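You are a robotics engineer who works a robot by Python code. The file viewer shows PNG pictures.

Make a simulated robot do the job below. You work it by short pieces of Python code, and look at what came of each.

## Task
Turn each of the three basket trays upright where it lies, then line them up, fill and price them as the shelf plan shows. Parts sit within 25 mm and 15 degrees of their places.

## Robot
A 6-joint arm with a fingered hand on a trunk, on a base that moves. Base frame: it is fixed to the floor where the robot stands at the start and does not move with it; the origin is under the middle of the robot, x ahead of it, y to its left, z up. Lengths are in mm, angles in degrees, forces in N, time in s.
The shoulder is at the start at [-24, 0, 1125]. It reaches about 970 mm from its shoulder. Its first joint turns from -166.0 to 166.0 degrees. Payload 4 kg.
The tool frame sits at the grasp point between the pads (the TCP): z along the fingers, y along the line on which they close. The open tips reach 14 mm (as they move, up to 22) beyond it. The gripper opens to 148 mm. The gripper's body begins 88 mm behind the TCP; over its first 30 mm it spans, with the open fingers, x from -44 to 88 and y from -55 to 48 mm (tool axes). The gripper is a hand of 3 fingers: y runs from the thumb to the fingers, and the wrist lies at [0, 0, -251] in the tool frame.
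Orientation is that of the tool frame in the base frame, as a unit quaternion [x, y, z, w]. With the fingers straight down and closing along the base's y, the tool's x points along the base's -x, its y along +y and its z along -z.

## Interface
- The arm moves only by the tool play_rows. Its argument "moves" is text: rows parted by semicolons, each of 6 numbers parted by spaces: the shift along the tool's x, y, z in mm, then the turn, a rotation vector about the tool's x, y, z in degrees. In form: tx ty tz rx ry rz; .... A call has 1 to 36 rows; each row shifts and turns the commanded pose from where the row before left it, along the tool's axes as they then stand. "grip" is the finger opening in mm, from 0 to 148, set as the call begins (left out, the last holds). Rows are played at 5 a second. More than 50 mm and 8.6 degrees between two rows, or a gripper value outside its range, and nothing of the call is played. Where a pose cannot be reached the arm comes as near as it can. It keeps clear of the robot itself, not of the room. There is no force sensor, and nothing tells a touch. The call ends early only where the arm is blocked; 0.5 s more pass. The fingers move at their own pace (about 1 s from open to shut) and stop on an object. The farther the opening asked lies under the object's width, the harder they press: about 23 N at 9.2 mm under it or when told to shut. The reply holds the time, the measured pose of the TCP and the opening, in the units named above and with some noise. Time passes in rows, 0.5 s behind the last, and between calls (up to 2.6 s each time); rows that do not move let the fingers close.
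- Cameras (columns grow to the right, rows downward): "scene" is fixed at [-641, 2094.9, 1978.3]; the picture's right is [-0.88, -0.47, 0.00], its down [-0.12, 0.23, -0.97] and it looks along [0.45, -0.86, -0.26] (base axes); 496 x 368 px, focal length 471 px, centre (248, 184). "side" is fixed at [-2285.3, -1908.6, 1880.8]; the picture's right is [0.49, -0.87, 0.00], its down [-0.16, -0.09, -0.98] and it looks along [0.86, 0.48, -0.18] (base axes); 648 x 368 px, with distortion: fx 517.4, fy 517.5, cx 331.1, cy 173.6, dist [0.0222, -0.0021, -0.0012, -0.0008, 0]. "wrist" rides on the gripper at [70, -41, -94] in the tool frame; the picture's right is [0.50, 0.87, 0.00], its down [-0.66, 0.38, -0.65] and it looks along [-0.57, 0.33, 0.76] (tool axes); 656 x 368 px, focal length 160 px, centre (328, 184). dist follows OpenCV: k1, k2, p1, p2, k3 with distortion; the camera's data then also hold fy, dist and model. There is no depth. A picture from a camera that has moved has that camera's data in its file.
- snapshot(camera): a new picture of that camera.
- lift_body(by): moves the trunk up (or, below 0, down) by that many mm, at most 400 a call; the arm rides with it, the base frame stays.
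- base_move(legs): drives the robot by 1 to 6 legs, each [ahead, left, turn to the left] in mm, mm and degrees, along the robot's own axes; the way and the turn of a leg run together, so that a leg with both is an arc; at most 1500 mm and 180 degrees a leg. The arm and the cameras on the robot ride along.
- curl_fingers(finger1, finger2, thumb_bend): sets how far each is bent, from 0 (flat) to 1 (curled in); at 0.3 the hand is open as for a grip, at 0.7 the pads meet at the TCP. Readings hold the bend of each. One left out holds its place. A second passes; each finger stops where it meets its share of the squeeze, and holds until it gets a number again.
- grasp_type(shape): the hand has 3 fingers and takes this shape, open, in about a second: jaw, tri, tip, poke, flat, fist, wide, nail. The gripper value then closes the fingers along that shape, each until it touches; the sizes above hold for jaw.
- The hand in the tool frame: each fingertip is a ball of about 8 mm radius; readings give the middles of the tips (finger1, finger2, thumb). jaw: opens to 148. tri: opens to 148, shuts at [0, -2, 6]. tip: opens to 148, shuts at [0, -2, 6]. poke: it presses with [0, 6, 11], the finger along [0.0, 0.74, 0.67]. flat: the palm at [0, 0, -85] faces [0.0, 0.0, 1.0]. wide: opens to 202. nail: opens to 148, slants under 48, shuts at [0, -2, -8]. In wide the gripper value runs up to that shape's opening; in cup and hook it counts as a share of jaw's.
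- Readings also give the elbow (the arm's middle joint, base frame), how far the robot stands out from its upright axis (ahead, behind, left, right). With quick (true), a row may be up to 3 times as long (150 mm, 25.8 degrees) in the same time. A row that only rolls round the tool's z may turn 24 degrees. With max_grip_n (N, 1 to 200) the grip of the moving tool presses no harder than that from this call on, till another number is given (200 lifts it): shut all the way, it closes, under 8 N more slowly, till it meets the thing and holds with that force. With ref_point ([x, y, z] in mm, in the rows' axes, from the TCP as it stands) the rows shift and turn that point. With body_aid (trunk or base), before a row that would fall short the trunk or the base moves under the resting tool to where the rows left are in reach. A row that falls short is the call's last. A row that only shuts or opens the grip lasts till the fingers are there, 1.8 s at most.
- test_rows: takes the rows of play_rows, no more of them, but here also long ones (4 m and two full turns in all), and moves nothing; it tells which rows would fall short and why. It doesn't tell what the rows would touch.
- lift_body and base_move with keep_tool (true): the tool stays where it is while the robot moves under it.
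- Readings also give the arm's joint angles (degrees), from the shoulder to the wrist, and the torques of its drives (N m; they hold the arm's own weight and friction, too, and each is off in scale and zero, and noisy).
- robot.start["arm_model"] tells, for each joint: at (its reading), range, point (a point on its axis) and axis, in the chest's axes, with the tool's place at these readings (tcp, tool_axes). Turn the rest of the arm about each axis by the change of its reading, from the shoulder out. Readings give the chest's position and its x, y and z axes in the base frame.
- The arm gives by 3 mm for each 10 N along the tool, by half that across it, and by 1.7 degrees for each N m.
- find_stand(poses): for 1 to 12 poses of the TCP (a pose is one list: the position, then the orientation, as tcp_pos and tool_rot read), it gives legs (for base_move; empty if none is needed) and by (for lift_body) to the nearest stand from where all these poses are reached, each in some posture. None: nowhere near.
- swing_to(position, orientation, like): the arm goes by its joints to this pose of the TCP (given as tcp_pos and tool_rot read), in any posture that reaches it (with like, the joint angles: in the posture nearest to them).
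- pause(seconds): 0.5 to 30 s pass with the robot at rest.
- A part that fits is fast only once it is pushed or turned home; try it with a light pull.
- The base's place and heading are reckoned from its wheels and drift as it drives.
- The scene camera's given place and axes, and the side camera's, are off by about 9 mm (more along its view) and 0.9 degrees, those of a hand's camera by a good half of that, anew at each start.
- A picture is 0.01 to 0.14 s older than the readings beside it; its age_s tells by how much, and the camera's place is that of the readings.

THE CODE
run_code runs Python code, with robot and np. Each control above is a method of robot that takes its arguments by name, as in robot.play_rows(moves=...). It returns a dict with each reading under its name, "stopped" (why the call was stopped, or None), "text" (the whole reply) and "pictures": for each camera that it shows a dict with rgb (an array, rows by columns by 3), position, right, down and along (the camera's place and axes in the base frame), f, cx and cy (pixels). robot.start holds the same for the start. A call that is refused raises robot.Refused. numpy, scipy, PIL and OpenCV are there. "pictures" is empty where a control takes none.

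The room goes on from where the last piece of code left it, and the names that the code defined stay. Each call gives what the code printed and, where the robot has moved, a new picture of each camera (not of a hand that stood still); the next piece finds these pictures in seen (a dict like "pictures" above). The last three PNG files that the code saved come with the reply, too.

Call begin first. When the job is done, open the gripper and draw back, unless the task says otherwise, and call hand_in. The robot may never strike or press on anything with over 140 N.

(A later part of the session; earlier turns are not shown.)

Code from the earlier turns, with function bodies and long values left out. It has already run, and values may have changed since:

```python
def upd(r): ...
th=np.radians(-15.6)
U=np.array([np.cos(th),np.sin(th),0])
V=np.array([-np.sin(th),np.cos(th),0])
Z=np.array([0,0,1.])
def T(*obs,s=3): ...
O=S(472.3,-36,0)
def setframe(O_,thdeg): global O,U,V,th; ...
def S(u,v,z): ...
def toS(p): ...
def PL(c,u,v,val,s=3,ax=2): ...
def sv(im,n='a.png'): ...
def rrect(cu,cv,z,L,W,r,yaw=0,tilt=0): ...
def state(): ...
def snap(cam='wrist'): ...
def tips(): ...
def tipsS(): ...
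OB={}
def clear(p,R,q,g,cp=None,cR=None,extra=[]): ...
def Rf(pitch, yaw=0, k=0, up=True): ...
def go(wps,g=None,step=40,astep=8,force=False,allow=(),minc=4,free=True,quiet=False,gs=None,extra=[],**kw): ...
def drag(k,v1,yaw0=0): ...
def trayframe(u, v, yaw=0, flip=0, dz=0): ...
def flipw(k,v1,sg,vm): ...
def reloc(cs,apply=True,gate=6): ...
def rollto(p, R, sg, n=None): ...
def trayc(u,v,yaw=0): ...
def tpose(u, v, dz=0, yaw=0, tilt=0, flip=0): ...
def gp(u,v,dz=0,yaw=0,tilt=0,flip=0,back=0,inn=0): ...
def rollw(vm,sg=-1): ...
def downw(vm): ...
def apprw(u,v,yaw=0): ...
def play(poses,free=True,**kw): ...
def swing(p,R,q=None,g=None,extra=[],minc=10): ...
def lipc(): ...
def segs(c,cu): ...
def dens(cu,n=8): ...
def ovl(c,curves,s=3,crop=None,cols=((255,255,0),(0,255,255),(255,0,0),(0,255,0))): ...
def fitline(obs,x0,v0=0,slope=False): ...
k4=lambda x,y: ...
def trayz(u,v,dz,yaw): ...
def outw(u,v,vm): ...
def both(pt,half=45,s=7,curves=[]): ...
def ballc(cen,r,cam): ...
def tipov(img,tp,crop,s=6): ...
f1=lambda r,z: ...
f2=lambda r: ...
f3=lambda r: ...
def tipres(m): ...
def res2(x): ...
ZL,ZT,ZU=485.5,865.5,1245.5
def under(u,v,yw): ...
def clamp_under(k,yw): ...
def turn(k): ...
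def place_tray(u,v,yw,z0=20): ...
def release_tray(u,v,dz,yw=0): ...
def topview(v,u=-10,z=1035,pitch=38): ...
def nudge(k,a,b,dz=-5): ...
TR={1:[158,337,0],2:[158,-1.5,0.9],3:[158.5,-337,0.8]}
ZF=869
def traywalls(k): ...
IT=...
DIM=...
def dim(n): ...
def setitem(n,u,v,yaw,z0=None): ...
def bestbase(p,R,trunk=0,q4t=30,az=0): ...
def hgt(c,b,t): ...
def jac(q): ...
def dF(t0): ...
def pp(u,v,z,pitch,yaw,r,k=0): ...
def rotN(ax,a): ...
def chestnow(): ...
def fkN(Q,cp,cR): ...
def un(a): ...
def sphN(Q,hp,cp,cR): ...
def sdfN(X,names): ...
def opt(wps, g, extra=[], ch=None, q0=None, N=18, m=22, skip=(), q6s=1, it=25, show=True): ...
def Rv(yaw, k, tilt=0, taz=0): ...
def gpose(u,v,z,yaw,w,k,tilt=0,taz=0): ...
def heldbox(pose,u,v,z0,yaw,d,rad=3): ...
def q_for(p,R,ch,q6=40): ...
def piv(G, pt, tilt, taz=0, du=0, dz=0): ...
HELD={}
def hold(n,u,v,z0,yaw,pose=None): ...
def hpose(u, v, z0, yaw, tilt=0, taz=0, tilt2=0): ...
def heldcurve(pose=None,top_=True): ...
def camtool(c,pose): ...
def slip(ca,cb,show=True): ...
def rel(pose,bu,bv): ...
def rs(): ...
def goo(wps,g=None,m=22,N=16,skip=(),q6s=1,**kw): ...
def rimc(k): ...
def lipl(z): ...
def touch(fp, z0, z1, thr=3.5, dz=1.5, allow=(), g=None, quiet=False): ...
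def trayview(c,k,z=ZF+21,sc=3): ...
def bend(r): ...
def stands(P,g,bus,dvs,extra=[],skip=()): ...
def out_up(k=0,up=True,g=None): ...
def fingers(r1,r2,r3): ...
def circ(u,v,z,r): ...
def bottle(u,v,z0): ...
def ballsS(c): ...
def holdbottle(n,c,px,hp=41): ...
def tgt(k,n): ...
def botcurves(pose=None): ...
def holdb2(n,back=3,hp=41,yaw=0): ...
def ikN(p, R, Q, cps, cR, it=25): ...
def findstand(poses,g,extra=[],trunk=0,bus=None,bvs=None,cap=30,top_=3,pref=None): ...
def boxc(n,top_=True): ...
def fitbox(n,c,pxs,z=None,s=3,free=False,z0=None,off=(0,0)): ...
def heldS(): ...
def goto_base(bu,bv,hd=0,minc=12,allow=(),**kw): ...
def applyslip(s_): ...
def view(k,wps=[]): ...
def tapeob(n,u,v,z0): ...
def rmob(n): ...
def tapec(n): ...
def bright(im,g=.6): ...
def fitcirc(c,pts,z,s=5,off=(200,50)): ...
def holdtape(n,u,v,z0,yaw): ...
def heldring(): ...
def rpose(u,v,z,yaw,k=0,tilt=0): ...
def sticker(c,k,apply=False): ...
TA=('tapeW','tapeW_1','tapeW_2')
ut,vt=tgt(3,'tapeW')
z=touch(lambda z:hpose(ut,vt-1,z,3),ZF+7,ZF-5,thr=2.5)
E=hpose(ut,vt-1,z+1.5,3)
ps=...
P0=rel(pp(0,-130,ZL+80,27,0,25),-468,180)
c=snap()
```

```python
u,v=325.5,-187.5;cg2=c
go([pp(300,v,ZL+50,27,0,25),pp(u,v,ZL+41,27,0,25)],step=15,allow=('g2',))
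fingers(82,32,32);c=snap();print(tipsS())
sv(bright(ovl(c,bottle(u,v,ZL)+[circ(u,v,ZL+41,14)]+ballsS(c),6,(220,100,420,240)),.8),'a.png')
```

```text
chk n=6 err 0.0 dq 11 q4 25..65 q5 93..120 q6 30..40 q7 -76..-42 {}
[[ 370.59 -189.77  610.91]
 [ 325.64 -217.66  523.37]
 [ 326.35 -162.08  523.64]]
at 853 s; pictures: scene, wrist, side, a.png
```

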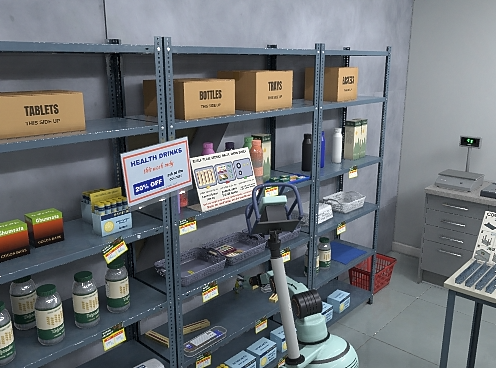

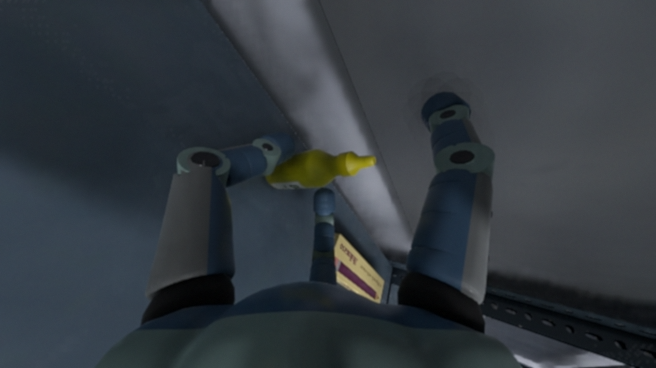

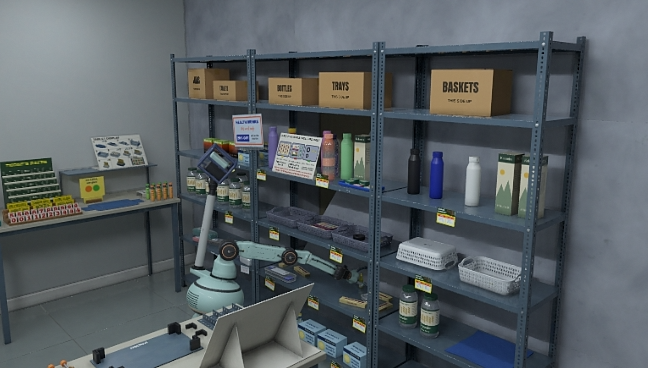

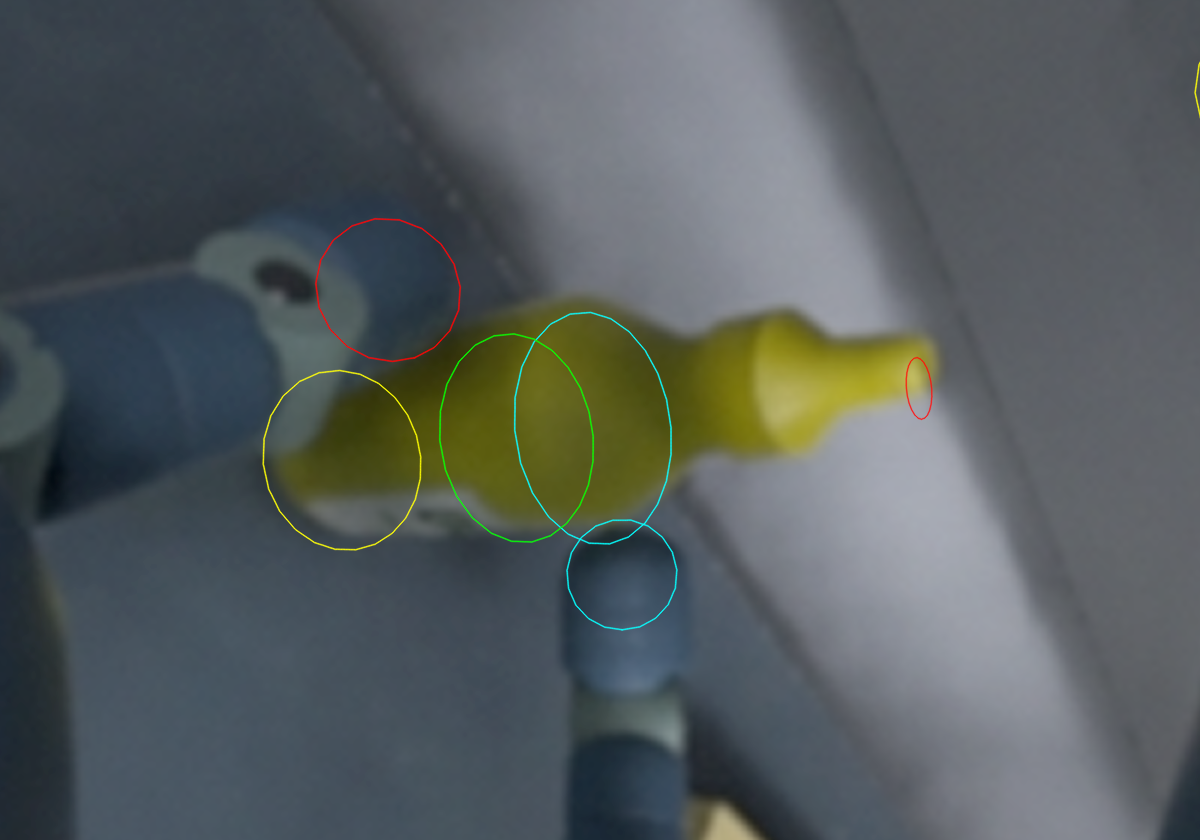

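```python
print(T((c,373.7,160.3),(cg2,384,100),s=1),PL(c,373.7,160.3,ZL+97,s=1),PL(c,220+352/6,100+447/6,ZL,s=1))
u,v=328,-186
go([pp(u,v+1.5,ZL+41,27,0,25)],quiet=True,allow=('g2',));print(tipsS())
fingers(82,20,22);print(tips(),tipsS());ca=snap()
holdb2('g2',back=1.5,hp=41)
go([hpose(u-2,v,ZL+8,0),hpose(u-25,v,ZL+12,0)],step=6,extra=HELD['ex'],allow=('bL',))
upd(robot.pause(seconds=2));cb=snap();print(tips())
sv(bright(np.hstack([ovl(ca,bottle(u,v,ZL),4,(220,100,420,240)),ovl(cb,botcurves(),4,(220,100,420,240))]),.8),'a.png')
```

```text
(array([ 332.26, -190.01,  580.72]), array([0.43, 0.43])) [ 328.23 -186.55  582.5 ] [ 327.73 -186.84  485.5 ]
[[ 372.62 -183.52  609.84]
 [ 328.61 -211.84  522.33]
 [ 328.46 -155.92  522.49]]
[[ 71.4  41.1   6.2]
 [-19.   11.6   5.6]
 [ -0.1 -23.8   5.7]] [[ 372.5  -183.74  609.61]
 [ 329.73 -203.26  526.96]
 [ 329.31 -163.15  525.74]]
chk n=6 err 0.0 dq 5 q4 24..43 q5 92..107 q6 30..33 q7 -58..-40 {'bL': '4 held@0'}
[[ 71.4  41.1   6.2]
 [-19.3  11.7   7.4]
 [ -0.1 -23.8   5.7]]
at 858 s; pictures: scene, wrist, side, a.png
```

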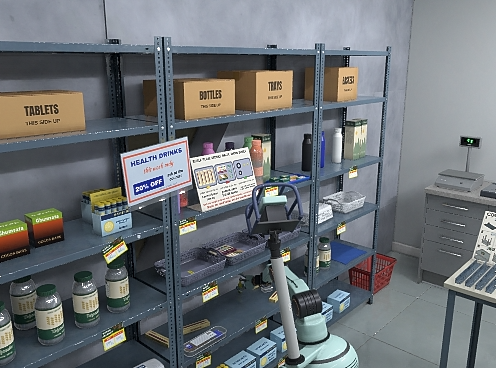

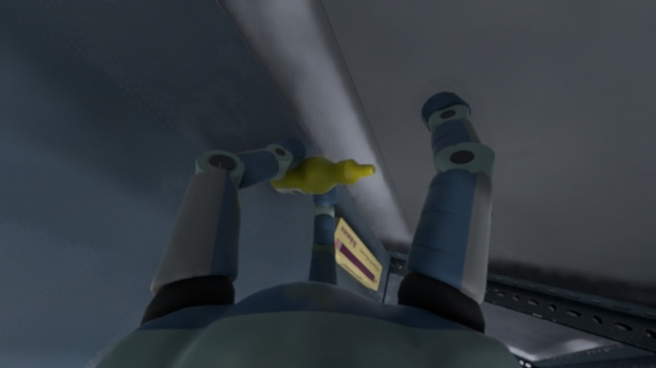

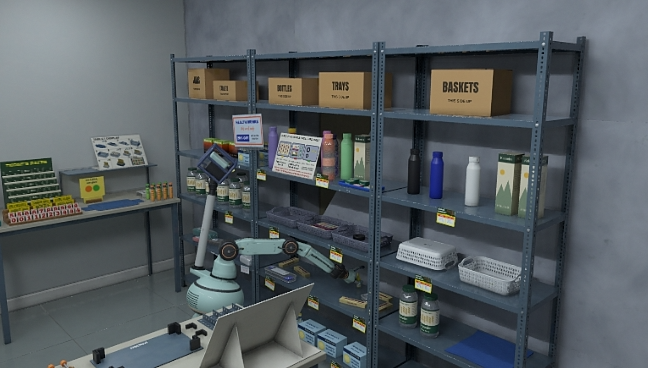

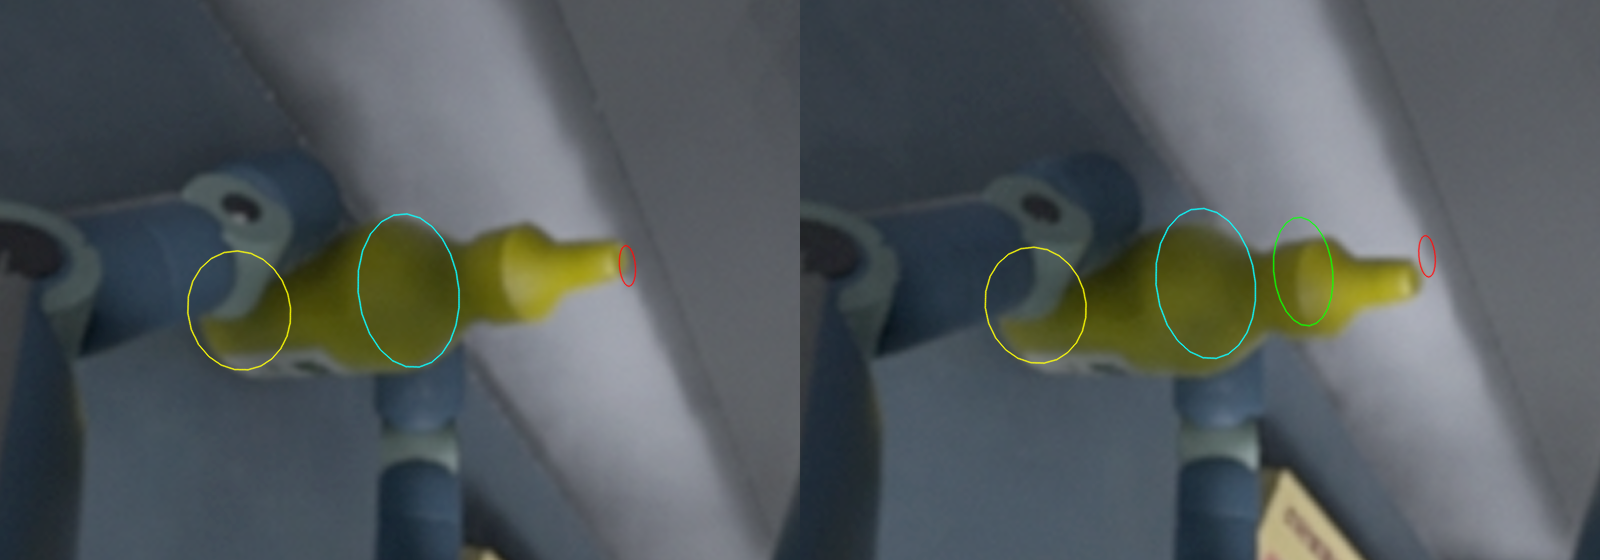

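```python
HELD['c']=HELD['c']+HELD['M']@np.array([-1.5,-2,0])
ut,vt=tgt(3,'g1');B=(-590,-230)
Ef=hpose(ut,vt,ZF+2,-15);print({k:(round(float(x[0])),x[1]) for k,x in clear(*Ef,None,[82,34,34],extra=HELD['ex']).items() if x[0]<25})
stands(Ef,[82,34,34],(-590,),(140,),HELD['ex'],skip=('bT',))
go([hpose(240,-180,ZL+20,0),hpose(100,-140,ZL+30,0),hpose(20,-120,ZL+45,0)],extra=HELD['ex'],step=30)
goto_base(-640,180)
P1=rel(hpose(-50,-330,965,-15),*B);print(toS(P1[0]))
go([hpose(-130,-60,800,0),hpose(-110,0,930,0),P1],extra=HELD['ex'],step=25,astep=5)
goto_base(*B);upd(robot.pause(seconds=.5));c=snap();state();print(tips())
sv(bright(ovl(c,botcurves()+[rimc(3),circ(*TR[3][:2],ZF+1.5,5)],2),.8),'a.png');sticker(c,3)
```

```text
{'bT': (6, 'held'), 'g1': (19, 'f2.2'), 'tapeW': (16, 'f3.1'), 'tapeW_1': (11, 'f3.1'), 'tapeW_2': (19, 'f3.2')}
-590 -231 e0 [  9.  24.  72. -35.   9.  99.] {'g1': (19, 'f2.2'), 'tapeW': (16, 'f3.1'), 'tapeW_1': (11, 'f3.1'), 'tapeW_2': (19, 'f3.2')}
chk n=11 err 0.0 dq 9 q4 43..117 q5 108..132 q6 33..65 q7 -107..-59 {'bL': '14 held@0', 'bT': '18 fore@0'}
base [-648.55  183.53   -0.75]
[-105.17   84.17 1018.65]
chk n=22 err 0.0 dq 74 q4 116..125 q5 60..135 q6 -7..65 q7 -107..1 {}
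Traceback (most recent call last):
  File "code160", line 8, in <module>
    go([hpose(-130,-60,800,0),hpose(-110,0,930,0),P1],extra=HELD['ex'],step=25,astep=5)
    ~~^^^^^^^^^^^^^^^^^^^^^^^^^^^^^^^^^^^^^^^^^^^^^^^^^^^^^^^^^^^^^^^^^^^^^^^^^^^^^^^^^
  File "code32", line 13, in go
    if (not ok or bad) and not force: raise RuntimeError('path refused %s'%bad)
                                      ^^^^^^^^^^^^^^^^^^^^^^^^^^^^^^^^^^^^^^^^^
RuntimeError: path refused {}
at 862 s; pictures: scene, wrist, side
```

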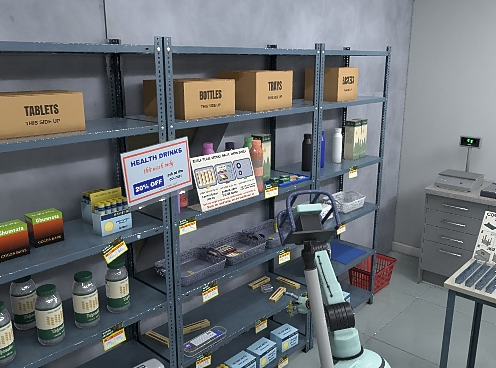

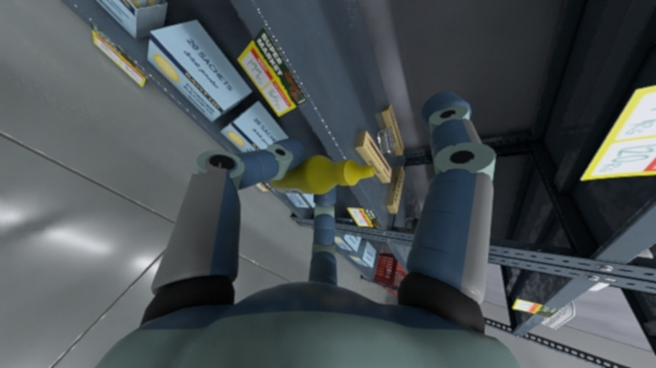

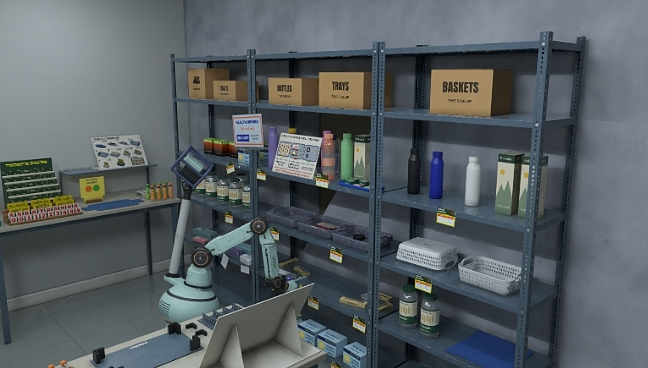

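```python
Ef=hpose(ut,vt,ZF+2,-3);print({k:(round(float(x[0])),x[1]) for k,x in clear(*Ef,None,[82,34,34],extra=HELD['ex']).items() if x[0]<25})
B=findstand([hpose(-50,-360,965,-3),hpose(130,vt,955,-3),Ef],rs(),bvs=np.arange(-230,0,30))
P1=rel(hpose(-50,-360,965,-3),*B);print(toS(P1[0]))
go([hpose(-130,-90,800,0),P1],extra=HELD['ex'],step=25,astep=5)
goto_base(*B);upd(robot.pause(seconds=.5));c=snap();state();print(tips())
sv(bright(ovl(c,botcurves()+[rimc(3),circ(*TR[3][:2],ZF+1.5,5)],2),.8),'a.png');sticker(c,3)
```

```text
{'bT': (6, 'held'), 'g1': (12, 'f2.2'), 'tapeW': (21, 'f3.1'), 'tapeW_1': (15, 'f3.2'), 'tapeW_2': (24, 'f3.2')}
[-660 -230] score 30 [([20, -7, 104, 69, 18, -12], 228), ([14, 22, 62, 31, 22, 29], 77), ([12, 39, 46, 27, 21, 34], 119)]
[-675 -200] score 30 [([24, -3, 99, 71, 21, -13], 228), ([17, 27, 54, 33, 26, 27], 77), ([15, 46, 32, 25, 28, 35], 119)]
[-645 -230] score 30 [([21, -9, 106, 72, 18, -14], 228), ([15, 19, 67, 35, 20, 25], 76), ([13, 35, 53, 32, 18, 28], 121)]
[ -35.38   54.85 1018.65]
chk n=21 err 0.0 dq 12 q4 104..123 q5 70..131 q6 17..65 q7 -107..-12 {}
base [-664.59 -233.81   -1.25]
t 871.8 tcpS [ -55.06 -365.28 1018.  ] z [0.89, -0.06, -0.45] y [0.17, -0.88, 0.44] gap 80.8 q [ 18.8  -7.2 104.5  70.1  17.2 -12.2] trunk -2.0
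[[ 71.4  41.1   6.2]
 [-19.3  11.7   7.4]
 [ -0.3 -23.1   5.4]]
sticker 3 [-4.  -5.6] [20.12 40.52]
at 872 s; pictures: scene, wrist, side, a.png
```

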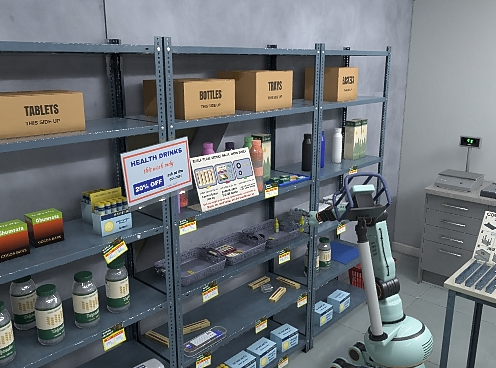

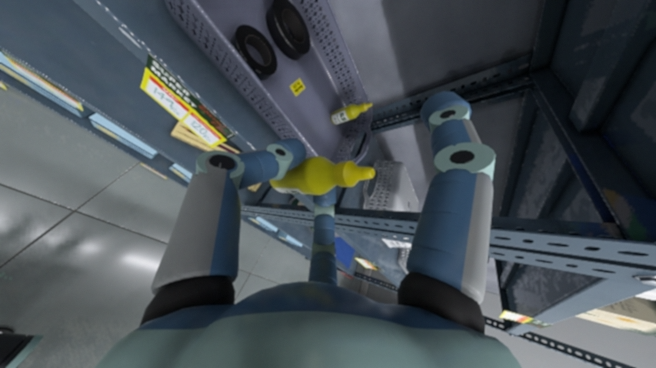

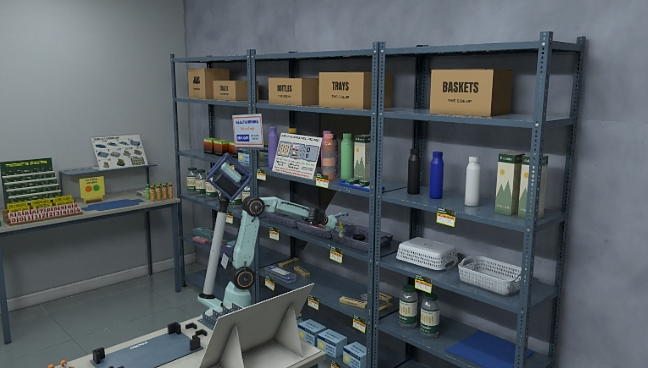

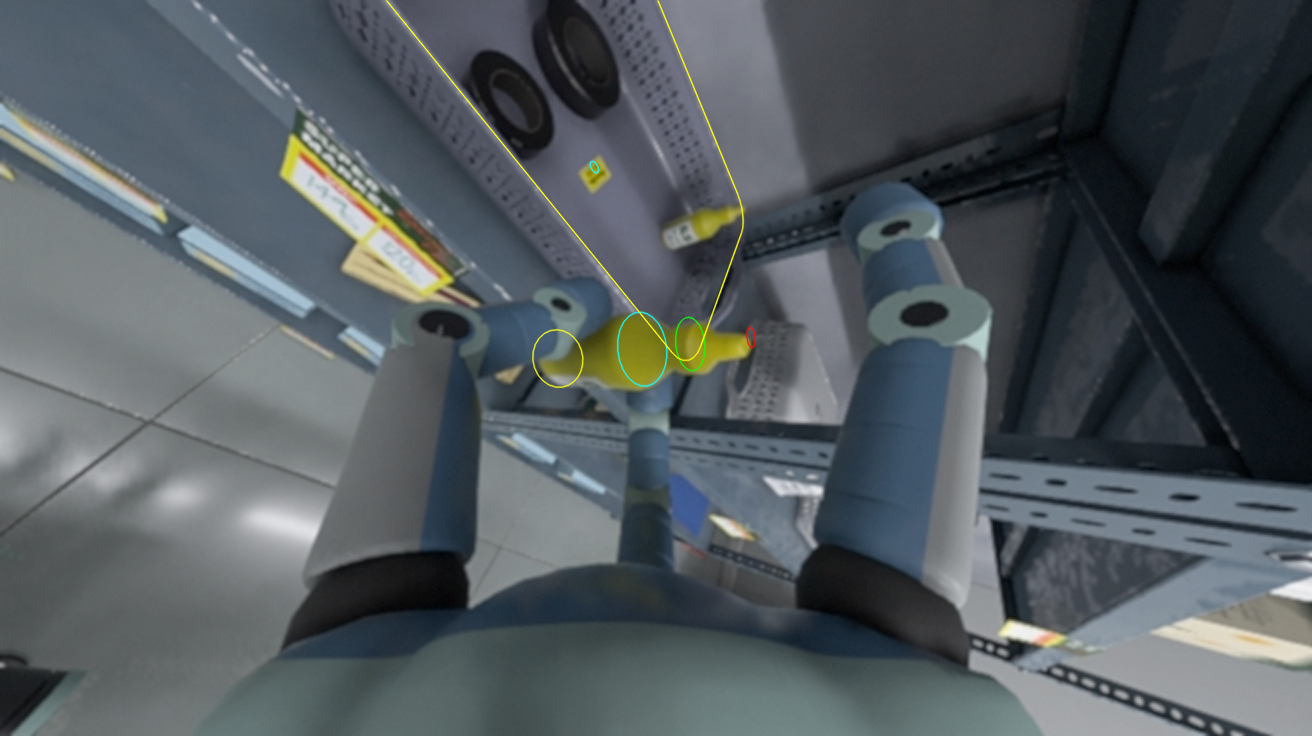

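```python
setframe(O-3*U-5*V,np.degrees(th))
go([hpose(60,vt+4,960,-3),hpose(140,vt+4,950,-3),hpose(ut-8,vt+3,ZF+30,-3),hpose(ut,vt+1,ZF+12,-3)],extra=HELD['ex'],step=20,astep=4)
z=touch(lambda z:hpose(ut,vt+1,z,-3),ZF+7,ZF-6,thr=2.5)
c2_=snap();print(tipsS())
sv(ovl(c2_,botcurves()+bottle(*IT['g1'][:2],ZF+1.5),4,(200,80,460,260)),'a.png')
```

```text
chk n=16 err 0.0 dq 5 q4 43..104 q5 24..70 q6 16..23 q7 -12..36 {'bT': '16 held@15', 'g1': '19 f2.2@15'}
touch [(874.5, 0.0), (873.0, 0.0), (871.5, 0.4), (870.0, 2.6)]
[[ 246.54 -370.82  997.04]
 [ 204.81 -387.75  914.47]
 [ 204.16 -349.13  913.39]]
at 879 s; pictures: scene, wrist, side, a.png
```

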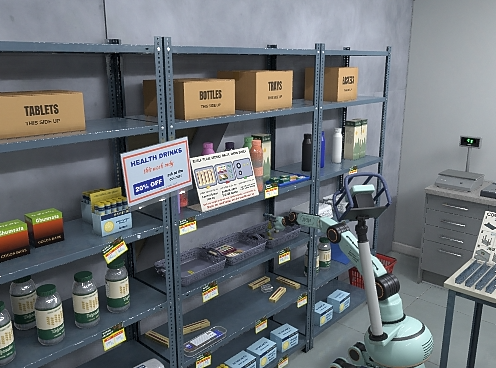

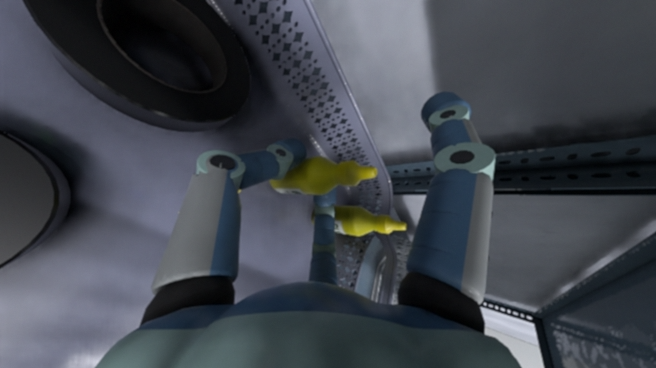

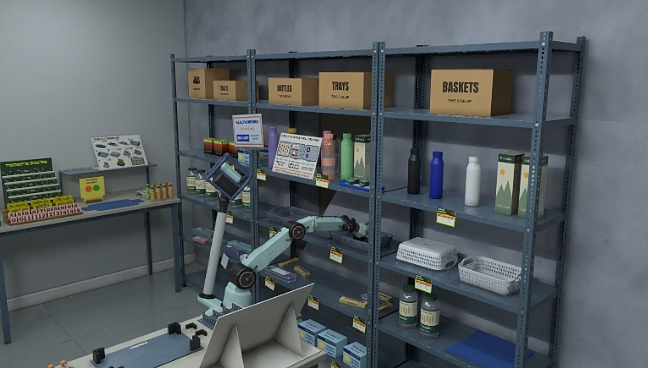

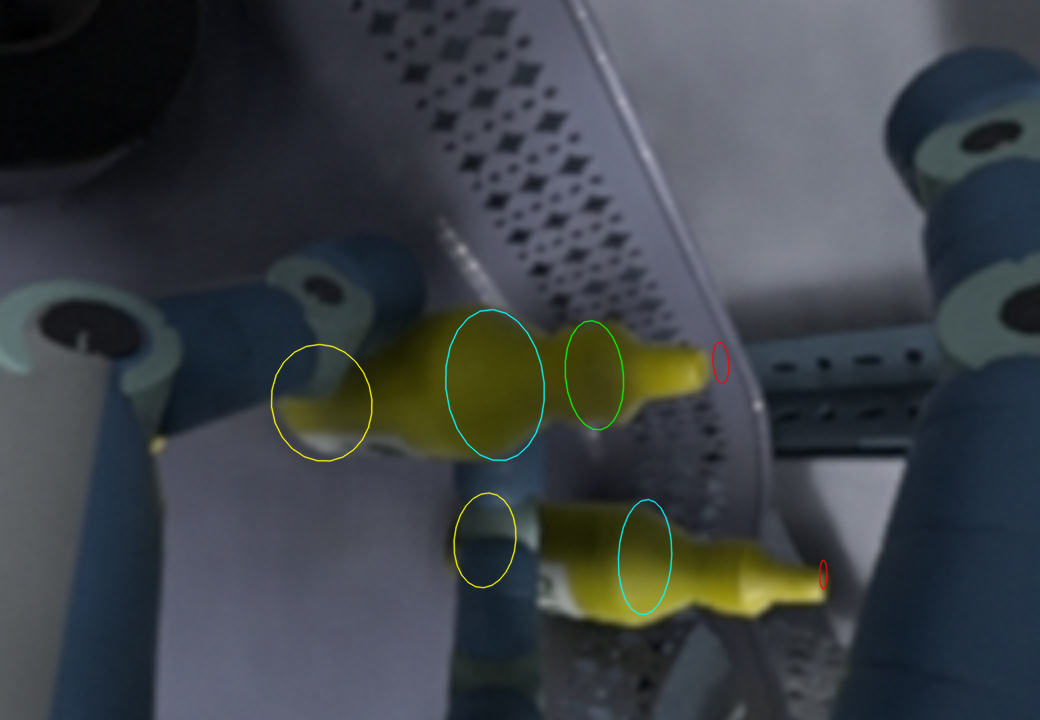

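```python
E=hpose(ut,vt+1,z+1,-3);go([E],quiet=True,free=False,allow=('bT',))
fingers(82,26,26);fingers(82,34,34);HELD.clear();setitem('g2',ut,vt,0,ZF+1.5);OB['g2']=(OB['g2'][0],np.array([11,11,48.5]),0)
go([(E[0]+15*Z-15*U,E[1]),(E[0]+50*Z-90*U,E[1])],step=15,allow=('g2',))
c=view(3,[(S(50,-350,1000),Rf(38,0,0,True))]);sv(trayview(c,3),'a.png');sticker(c,3)
```

```text
chk n=8 err 0.0 dq 5 q4 45..72 q5 26..45 q6 16..21 q7 14..34 {'g1': '17 f2.2@0', 'g2': '7 tip2@0'}
opt {} q [13. 11. 68. 17. 16. 14.] [ 13.  20.  72.  45.  44. 100.]
sticker 3 [-3.  -0.3] [20.79 39.38]
at 888 s; pictures: scene, wrist, side, a.png
```

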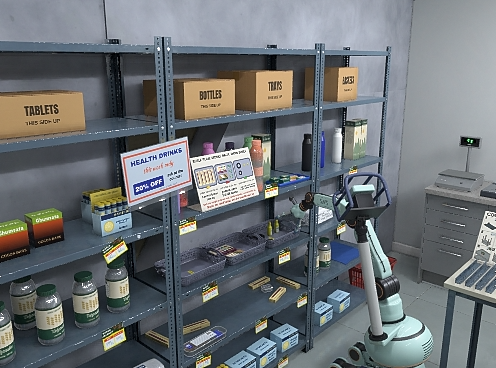

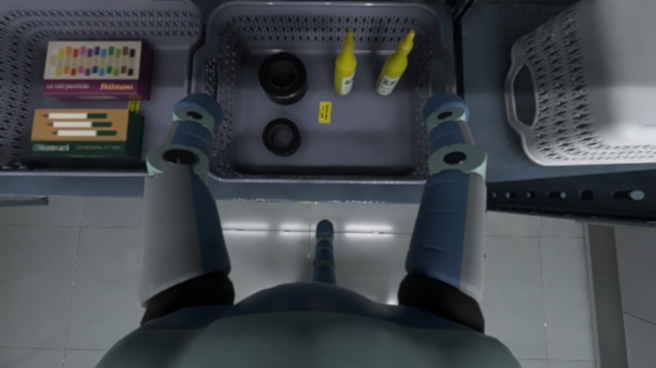

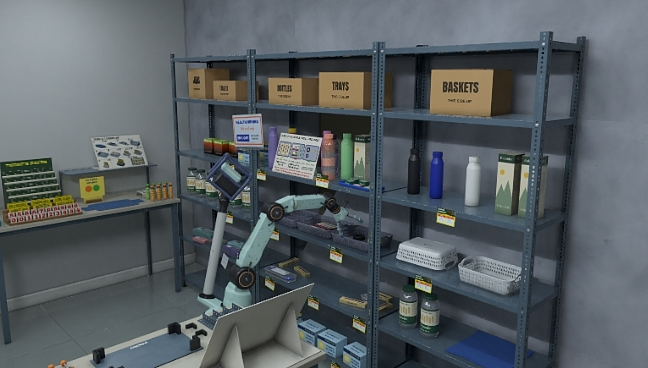

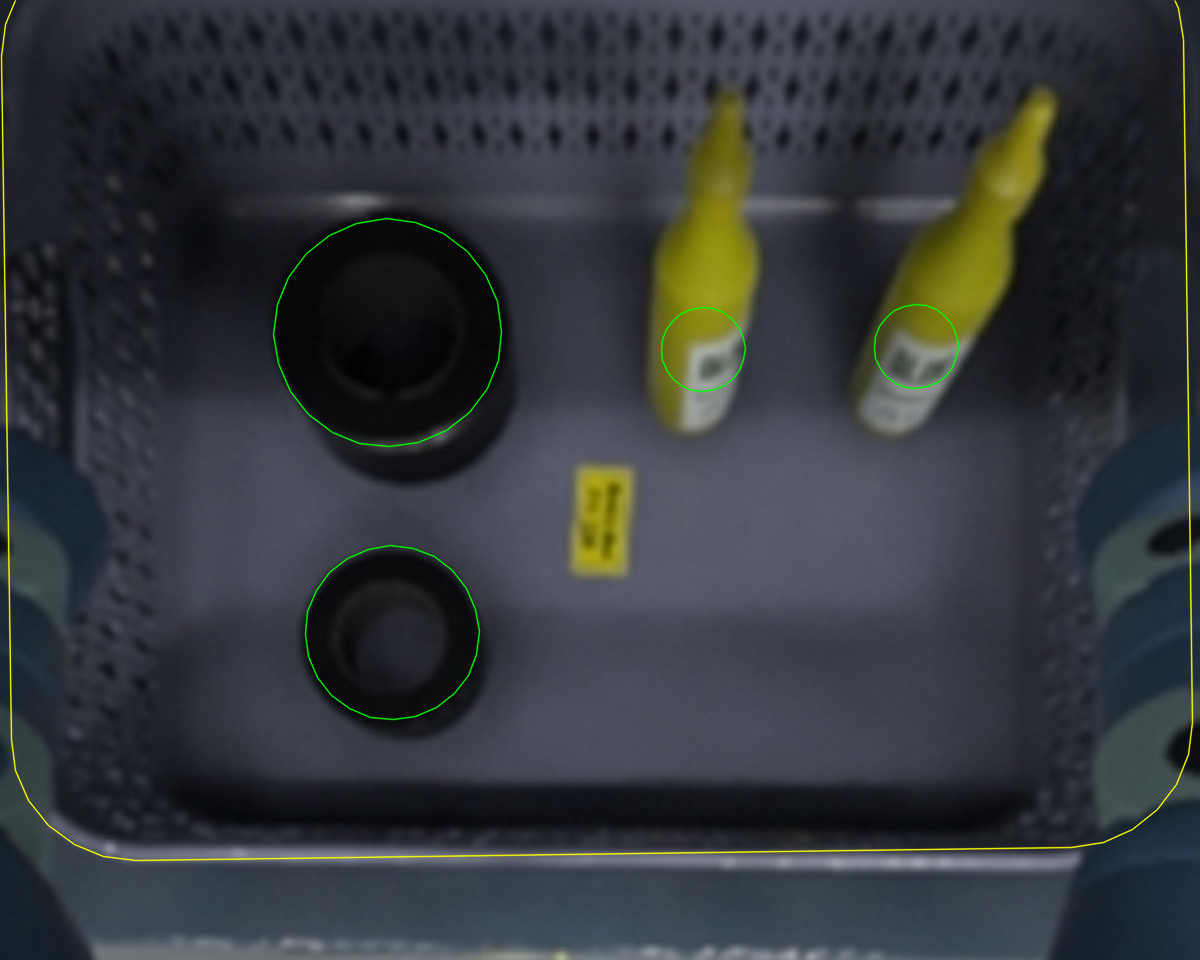

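```python
setframe(O-2*U,np.degrees(th))
RP=34
def pin(n,dz,pitch,rev=False,along=0,dyaw=0,back=0):
    u,v,y=IT[n];a=np.radians(y);hy=y+(180 if rev else 0)+dyaw;b=np.radians(hy)
    return pp(u+along*np.cos(a)-back*np.cos(b),v+along*np.sin(a)-back*np.sin(b),ZL+dz,pitch,hy,RP)
def hc(P,g=[50,42,42],lim=20,extra=[]): return {k:(round(float(x[0])),x[1]) for k,x in clear(*P,None,g,extra=extra).items() if x[0]<lim}
for pit in (45,55):
    print('pA',pit,hc(pin('pA',13,pit)));findstand([pin('pA',13,pit),pin('pA',35,pit),pin('pA',40,pit,back=120)],[50,42,42],bvs=np.arange(-600,300,40))
for dy in (0,-15):
    print('pB',dy,hc(pin('pB',13,45,dyaw=dy)),hc(pin('pB',13,45,dyaw=dy,along=-60)))
for dy in (0,15):
    print('pE',dy,hc(pin('pE',13,35,dyaw=dy)),hc(pin('pE',13,35,dyaw=dy,along=-60)))
print('pD',hc(pin('pD',13,35,rev=True)));findstand([pin('pD',13,35,rev=True),pin('pD',35,35,rev=True)],[50,42,42])
```

```text
pA 45 {'bL': (2, 'tip3'), 'pA': (6, 'tip2')}
[-555  160] score -9 [([27, 79, 23, -42, 42, 136], 42), ([28, 75, 29, -43, 40, 137], 29), ([20, 56, 68, -68, 34, 172], 15)]
[-615    0] score -10 [([14, 77, 25, -48, 51, 149], 34), ([14, 73, 30, -49, 50, 150], 23), ([5, 59, 59, -60, 48, 172], 27)]
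[-570  120] score -10 [([24, 76, 28, -46, 42, 142], 41), ([24, 73, 33, -46, 41, 142], 30), ([16, 56, 67, -66, 37, 173], 17)]
pA 55 {'bL': (3, 'tip3'), 'pA': (6, 'tip3')}
[-555  120] score -4 [([27, 78, 21, -27, 48, 124], 5), ([27, 73, 27, -27, 47, 125], -2), ([19, 54, 67, -47, 34, 153], -4)]
[-570   80] score -5 [([24, 75, 27, -30, 47, 130], 1), ([24, 71, 31, -30, 47, 130], -5), ([15, 54, 66, -47, 37, 156], -2)]
[-555   80] score -7 [([24, 69, 39, -33, 41, 134], 0), ([24, 66, 41, -33, 42, 134], -4), ([16, 52, 71, -50, 35, 159], -6)]
pB 0 {'bL': (2, 'tip3'), 'postR': (-14, 'wrist'), 'pB': (6, 'tip3')} {'bL': (2, 'tip3'), 'postR': (-27, 'palm'), 'pB': (6, 'tip2')}
pB -15 {'bL': (2, 'tip3'), 'postR': (14, 'wrist'), 'pB': (4, 'tip2')} {'bL': (2, 'tip3'), 'postR': (-17, 'f2.0'), 'pB': (4, 'tip2')}
pE 0 {'bL': (2, 'tip3'), 'pE': (6, 'tip3')} {'bL': (2, 'tip3'), 'pE': (6, 'tip3'), 'clearB': (13, 'palm')}
pE 15 {'bL': (2, 'tip3'), 'pE': (4, 'tip3')} {'bL': (2, 'tip3'), 'pE': (4, 'tip3'), 'clearB': (13, 'palm')}
pD {'bL': (2, 'tip3'), 'pD': (6, 'tip2')}
[-495.  -84.] score 1 [([-15, 78, 28, 64, 50, -42], 23), ([-15, 74, 34, 64, 50, -44], 0)]
[-510.   -4.] score 0 [([-8, 77, 30, 64, 55, -46], 22), ([-8, 73, 35, 65, 55, -47], 0)]
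[-495.  276.] score 0 [([15, 78, 29, 62, 75, -57], 22), ([15, 74, 34, 62, 75, -58], 0)]
at 888 s; pictures: none, as the robot has not moved
```

```python
out_up(g=100);goto_base(-600,-100);goto_base(-572,110);fingers(50,46,46)
P=pin('pA',38,44,back=25)
goo([(S(-110,0,800),Rf(60,-30,0,True)),pp(-50,-120,ZL+90,58,-55,RP),pp(40,-200,ZL+60,50,-68,RP),P],m=30,N=20)
upd(robot.pause(seconds=.5));c=snap();state()
sv(ovl(c,[boxc('pA'),boxc('pB'),lipl(ZL)],3),'a.png')
```

```text
opt {} q [-1. -4. 68. -0. 44. 60.] [ 13.  11.  88.  17.  47. 100.]
base [-603.91 -109.55   -1.05]
base [-567.56  108.91   -1.65]
opt {'pA': '14 tip2@19.0'} q [ -2.  -5.  49. -76.  37.  61.] [ 23.  65.  96.  -1.  66. 167.]
t 902.4 tcpS [  96.43 -319.54  539.7 ] z [0.19, -0.69, -0.7] y [-0.74, -0.57, 0.36] gap 70.0 q [ 20.2  65.6  47.7 -56.5  38.1 156.2] trunk -2.0
at 902 s; pictures: scene, wrist, side, a.png
```

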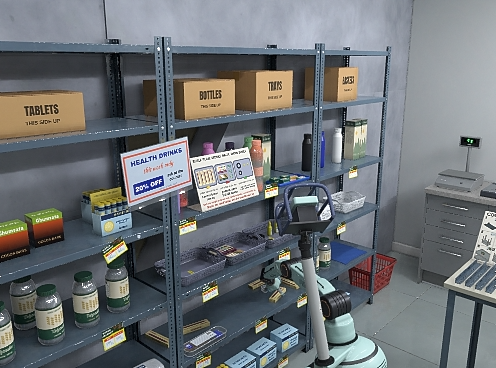

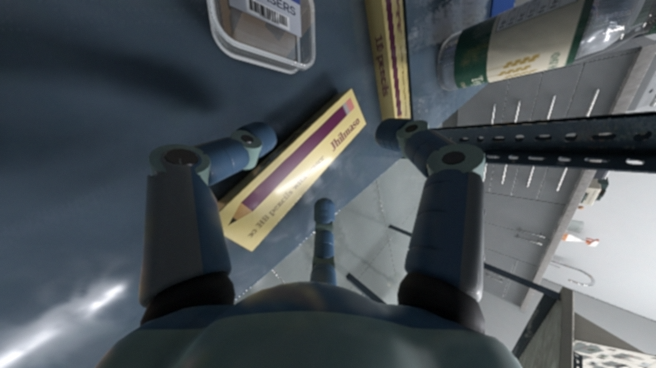

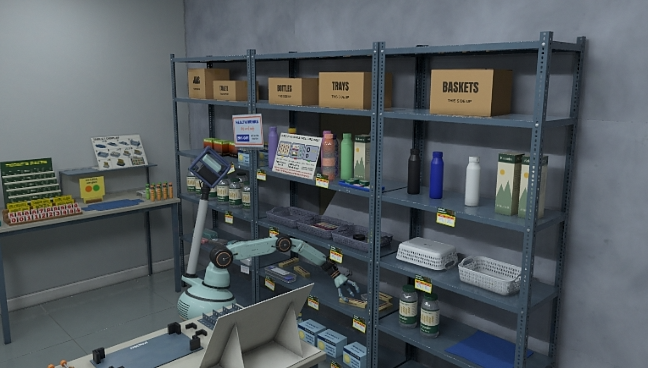

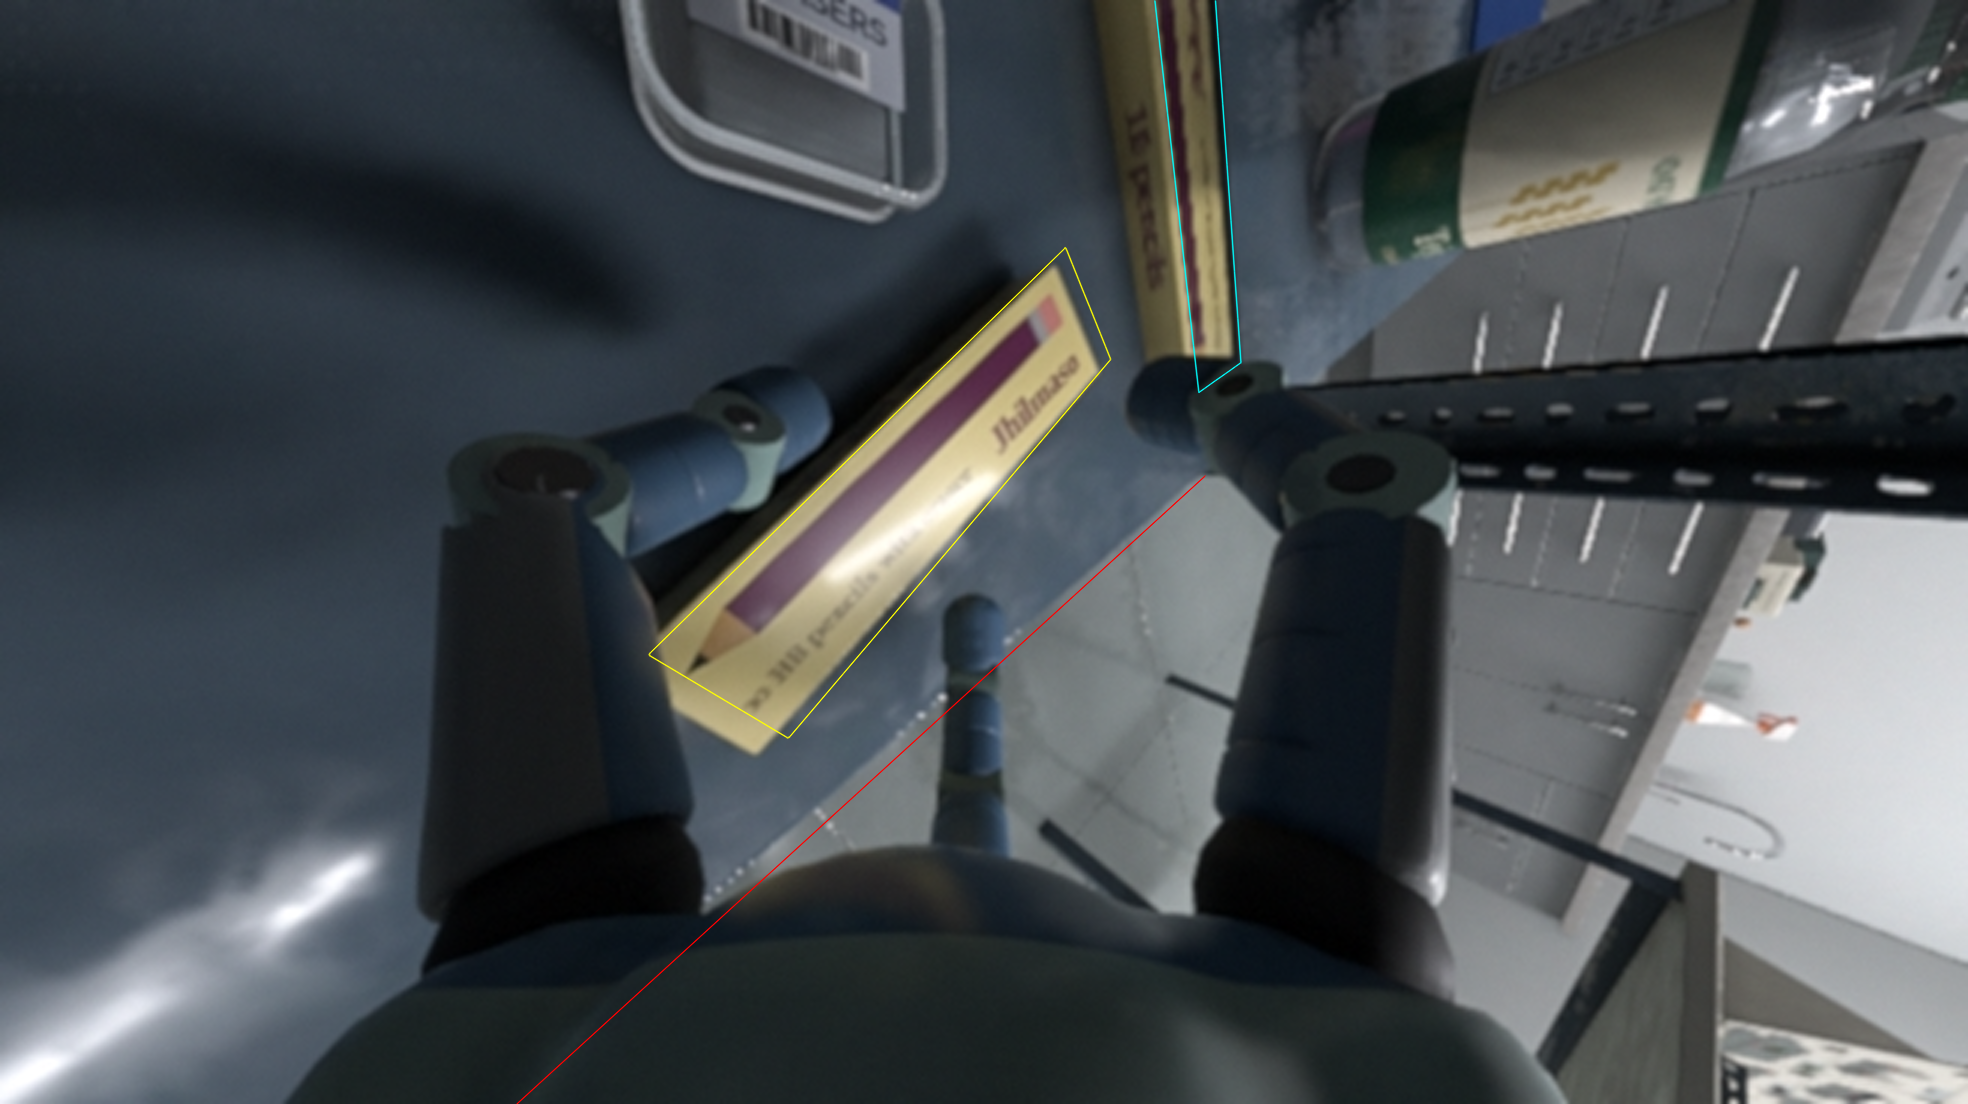

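```python
x=fitbox('pA',c,[(1056,265),(1100,373),(757,755)],free=True)
def pinchbox(n,pitch,rev=False,along=0,dyaw=0,w=44,f1=50):
    rr=(w/np.cos(np.radians(dyaw))+13)/1.732;u,v,y=IT[n]
    go([pin(n,32,pitch,rev,along,dyaw)],step=12,quiet=True)
    fingers(f1,rr+8,rr+8)
    go([pin(n,13.5,pitch,rev,along,dyaw)],step=8,allow=(n,'bL'))
    upd(robot.pause(seconds=.5));c=snap();print(tipsS())
    hold(n,u,v,ZL,y);fingers(f1,rr-5,rr-.5);print(tips(),tipsS());ca=snap()
    s1=slip(c,ca);applyslip(s1*[1,1,0,0,0,1])
    return c,ca
DIM['p']=(179,44,20)
c0_,ca=pinchbox('pA',44)
h=heldS();go([hpose(h[0],h[1],ZL+8,h[3])],step=5,extra=HELD['ex'],allow=('bL',))
upd(robot.pause(seconds=2));cb=snap();slip(ca,cb);print(tips())
sv(np.hstack([ovl(c0_,[rrect(*IT['pA'][:2],ZL+20,44,179,.5,IT['pA'][2])],3,(170,50,460,300)),ovl(cb,[heldcurve()],3,(170,50,460,300))]),'a.png')
```

```text
pA [  97.3 -327.5  -75.9  179.2   43.4] res 0.2
chk n=3 err 0.0 dq 1 q4 37..40 q5 -53..-52 q6 41..41 q7 151..152 {'bL': '3 tip3@2', 'pA': '5 tip2@1'}
[[ 106.72 -373.12  548.24]
 [  60.73 -334.24  497.19]
 [ 130.28 -315.71  497.74]]
[[ 43.3  25.9   5.8]
 [-25.1  16.5   6.1]
 [  0.2 -32.4   6.4]] [[ 106.72 -373.12  548.14]
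 [  70.72 -336.68  501.85]
 [ 123.63 -321.57  500.05]]
slip n 64 shift [1.42 0.57 1.28] turn [-1.47 -0.02  2.53]
chk n=2 err 0.0 dq 1 q4 38..40 q5 -53..-53 q6 40..41 q7 152..152 {'bL': '4 held@0'}
slip n 57 shift [ 0.05 -0.1   0.44] turn [ 0.39 -0.41  0.61]
[[ 43.3  25.9   5.8]
 [-25.1  16.5   6.1]
 [  0.2 -32.4   6.4]]
at 910 s; pictures: scene, wrist, side, a.png
```

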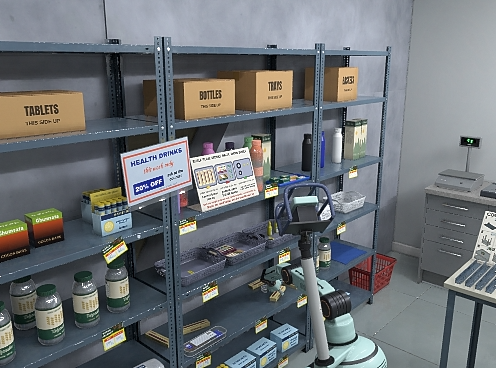

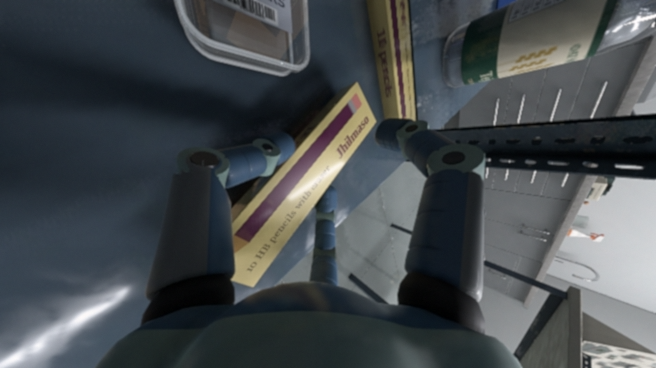

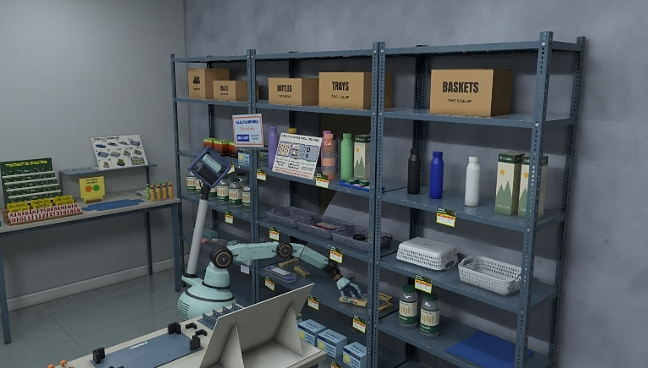

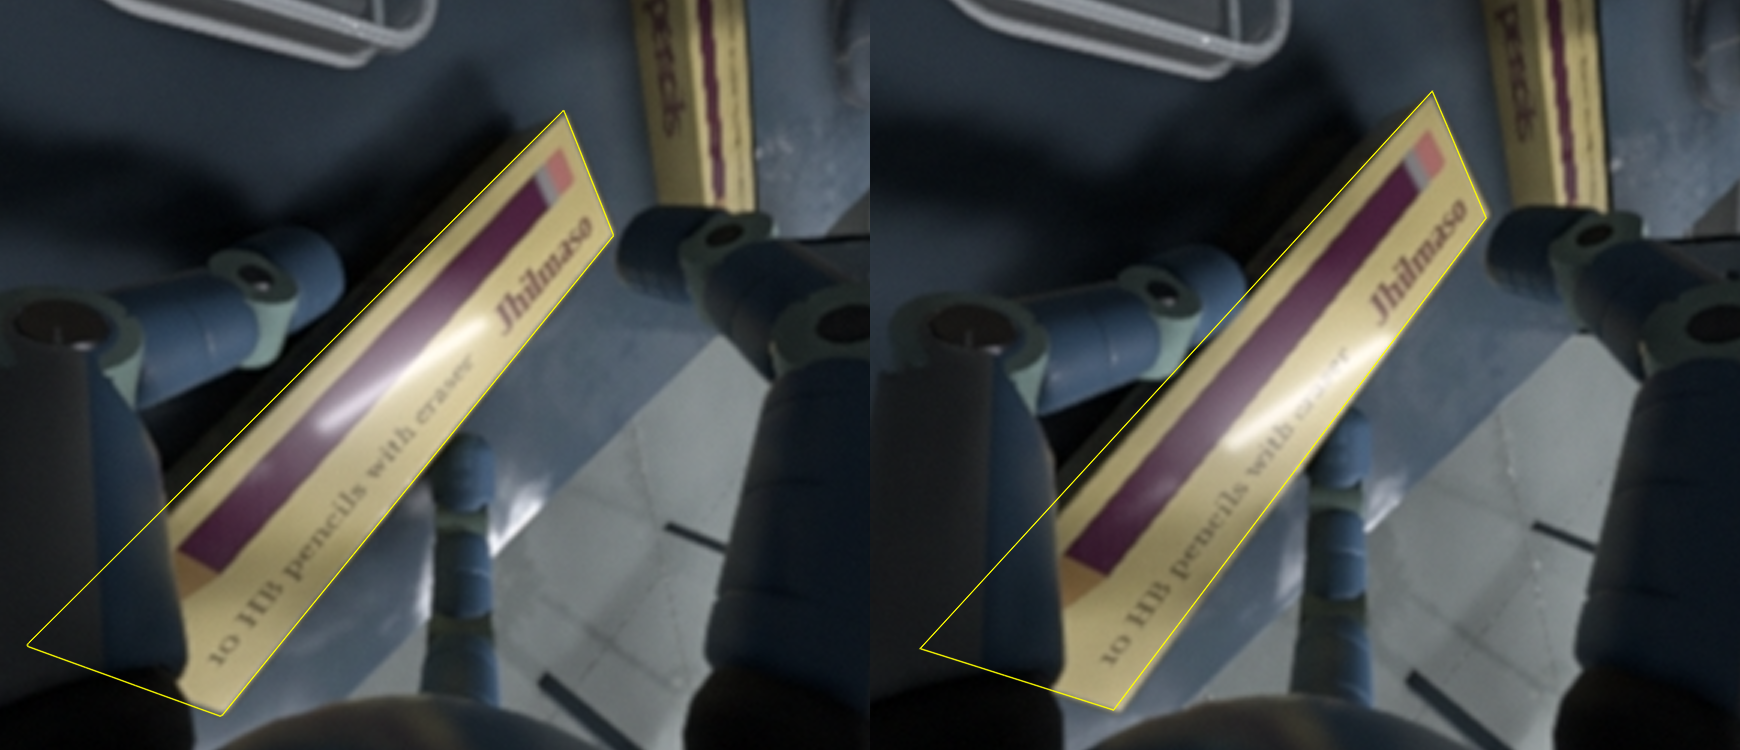

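```python
upd(robot.curl_fingers(finger2=bend(25)));print(tips());cc=snap();applyslip(slip(ca,cc))
Ef=hpose(158,337+82,ZF+2,0);print(hc(Ef,[50,38,38],25,HELD['ex']))
B=findstand([hpose(-110,400,985,0),hpose(130,410,965,0),Ef],rs(),bvs=np.arange(200,560,30))
```

```text
[[ 43.3  25.9   5.8]
 [-26.4  13.8   7.8]
 [  0.2 -32.4   6.4]]
slip n 57 shift [ 0.22  0.57 -1.7 ] turn [ 2.02  1.29 -0.49]
{'bT': (6, 'held'), 't1F0': (22, 'held'), 't1B0': (22, 'held'), 't1L0': (9, 'f3.1'), 't1L1': (8, 'f3.1'), 't1F2': (13, 'palm'), 't1L2': (13, 'f3.1'), 't1Lh': (21, 'f3.0')}
[-675  410] score 7 [([0, -12, 100, -5, 31, 64], 245), ([-1, 34, 32, -4, 53, 63], 7), ([-2, 38, 40, -6, 41, 65], 48)]
[-660  410] score 7 [([0, -14, 102, -5, 30, 64], 245), ([-1, 29, 42, -5, 48, 63], 7), ([-2, 34, 48, -7, 37, 66], 48)]
[-645  410] score 7 [([0, -16, 105, -5, 30, 64], 245), ([-1, 25, 49, -5, 45, 64], 7), ([-2, 31, 55, -7, 34, 67], 48)]
at 911 s; pictures: scene, wrist, side
```

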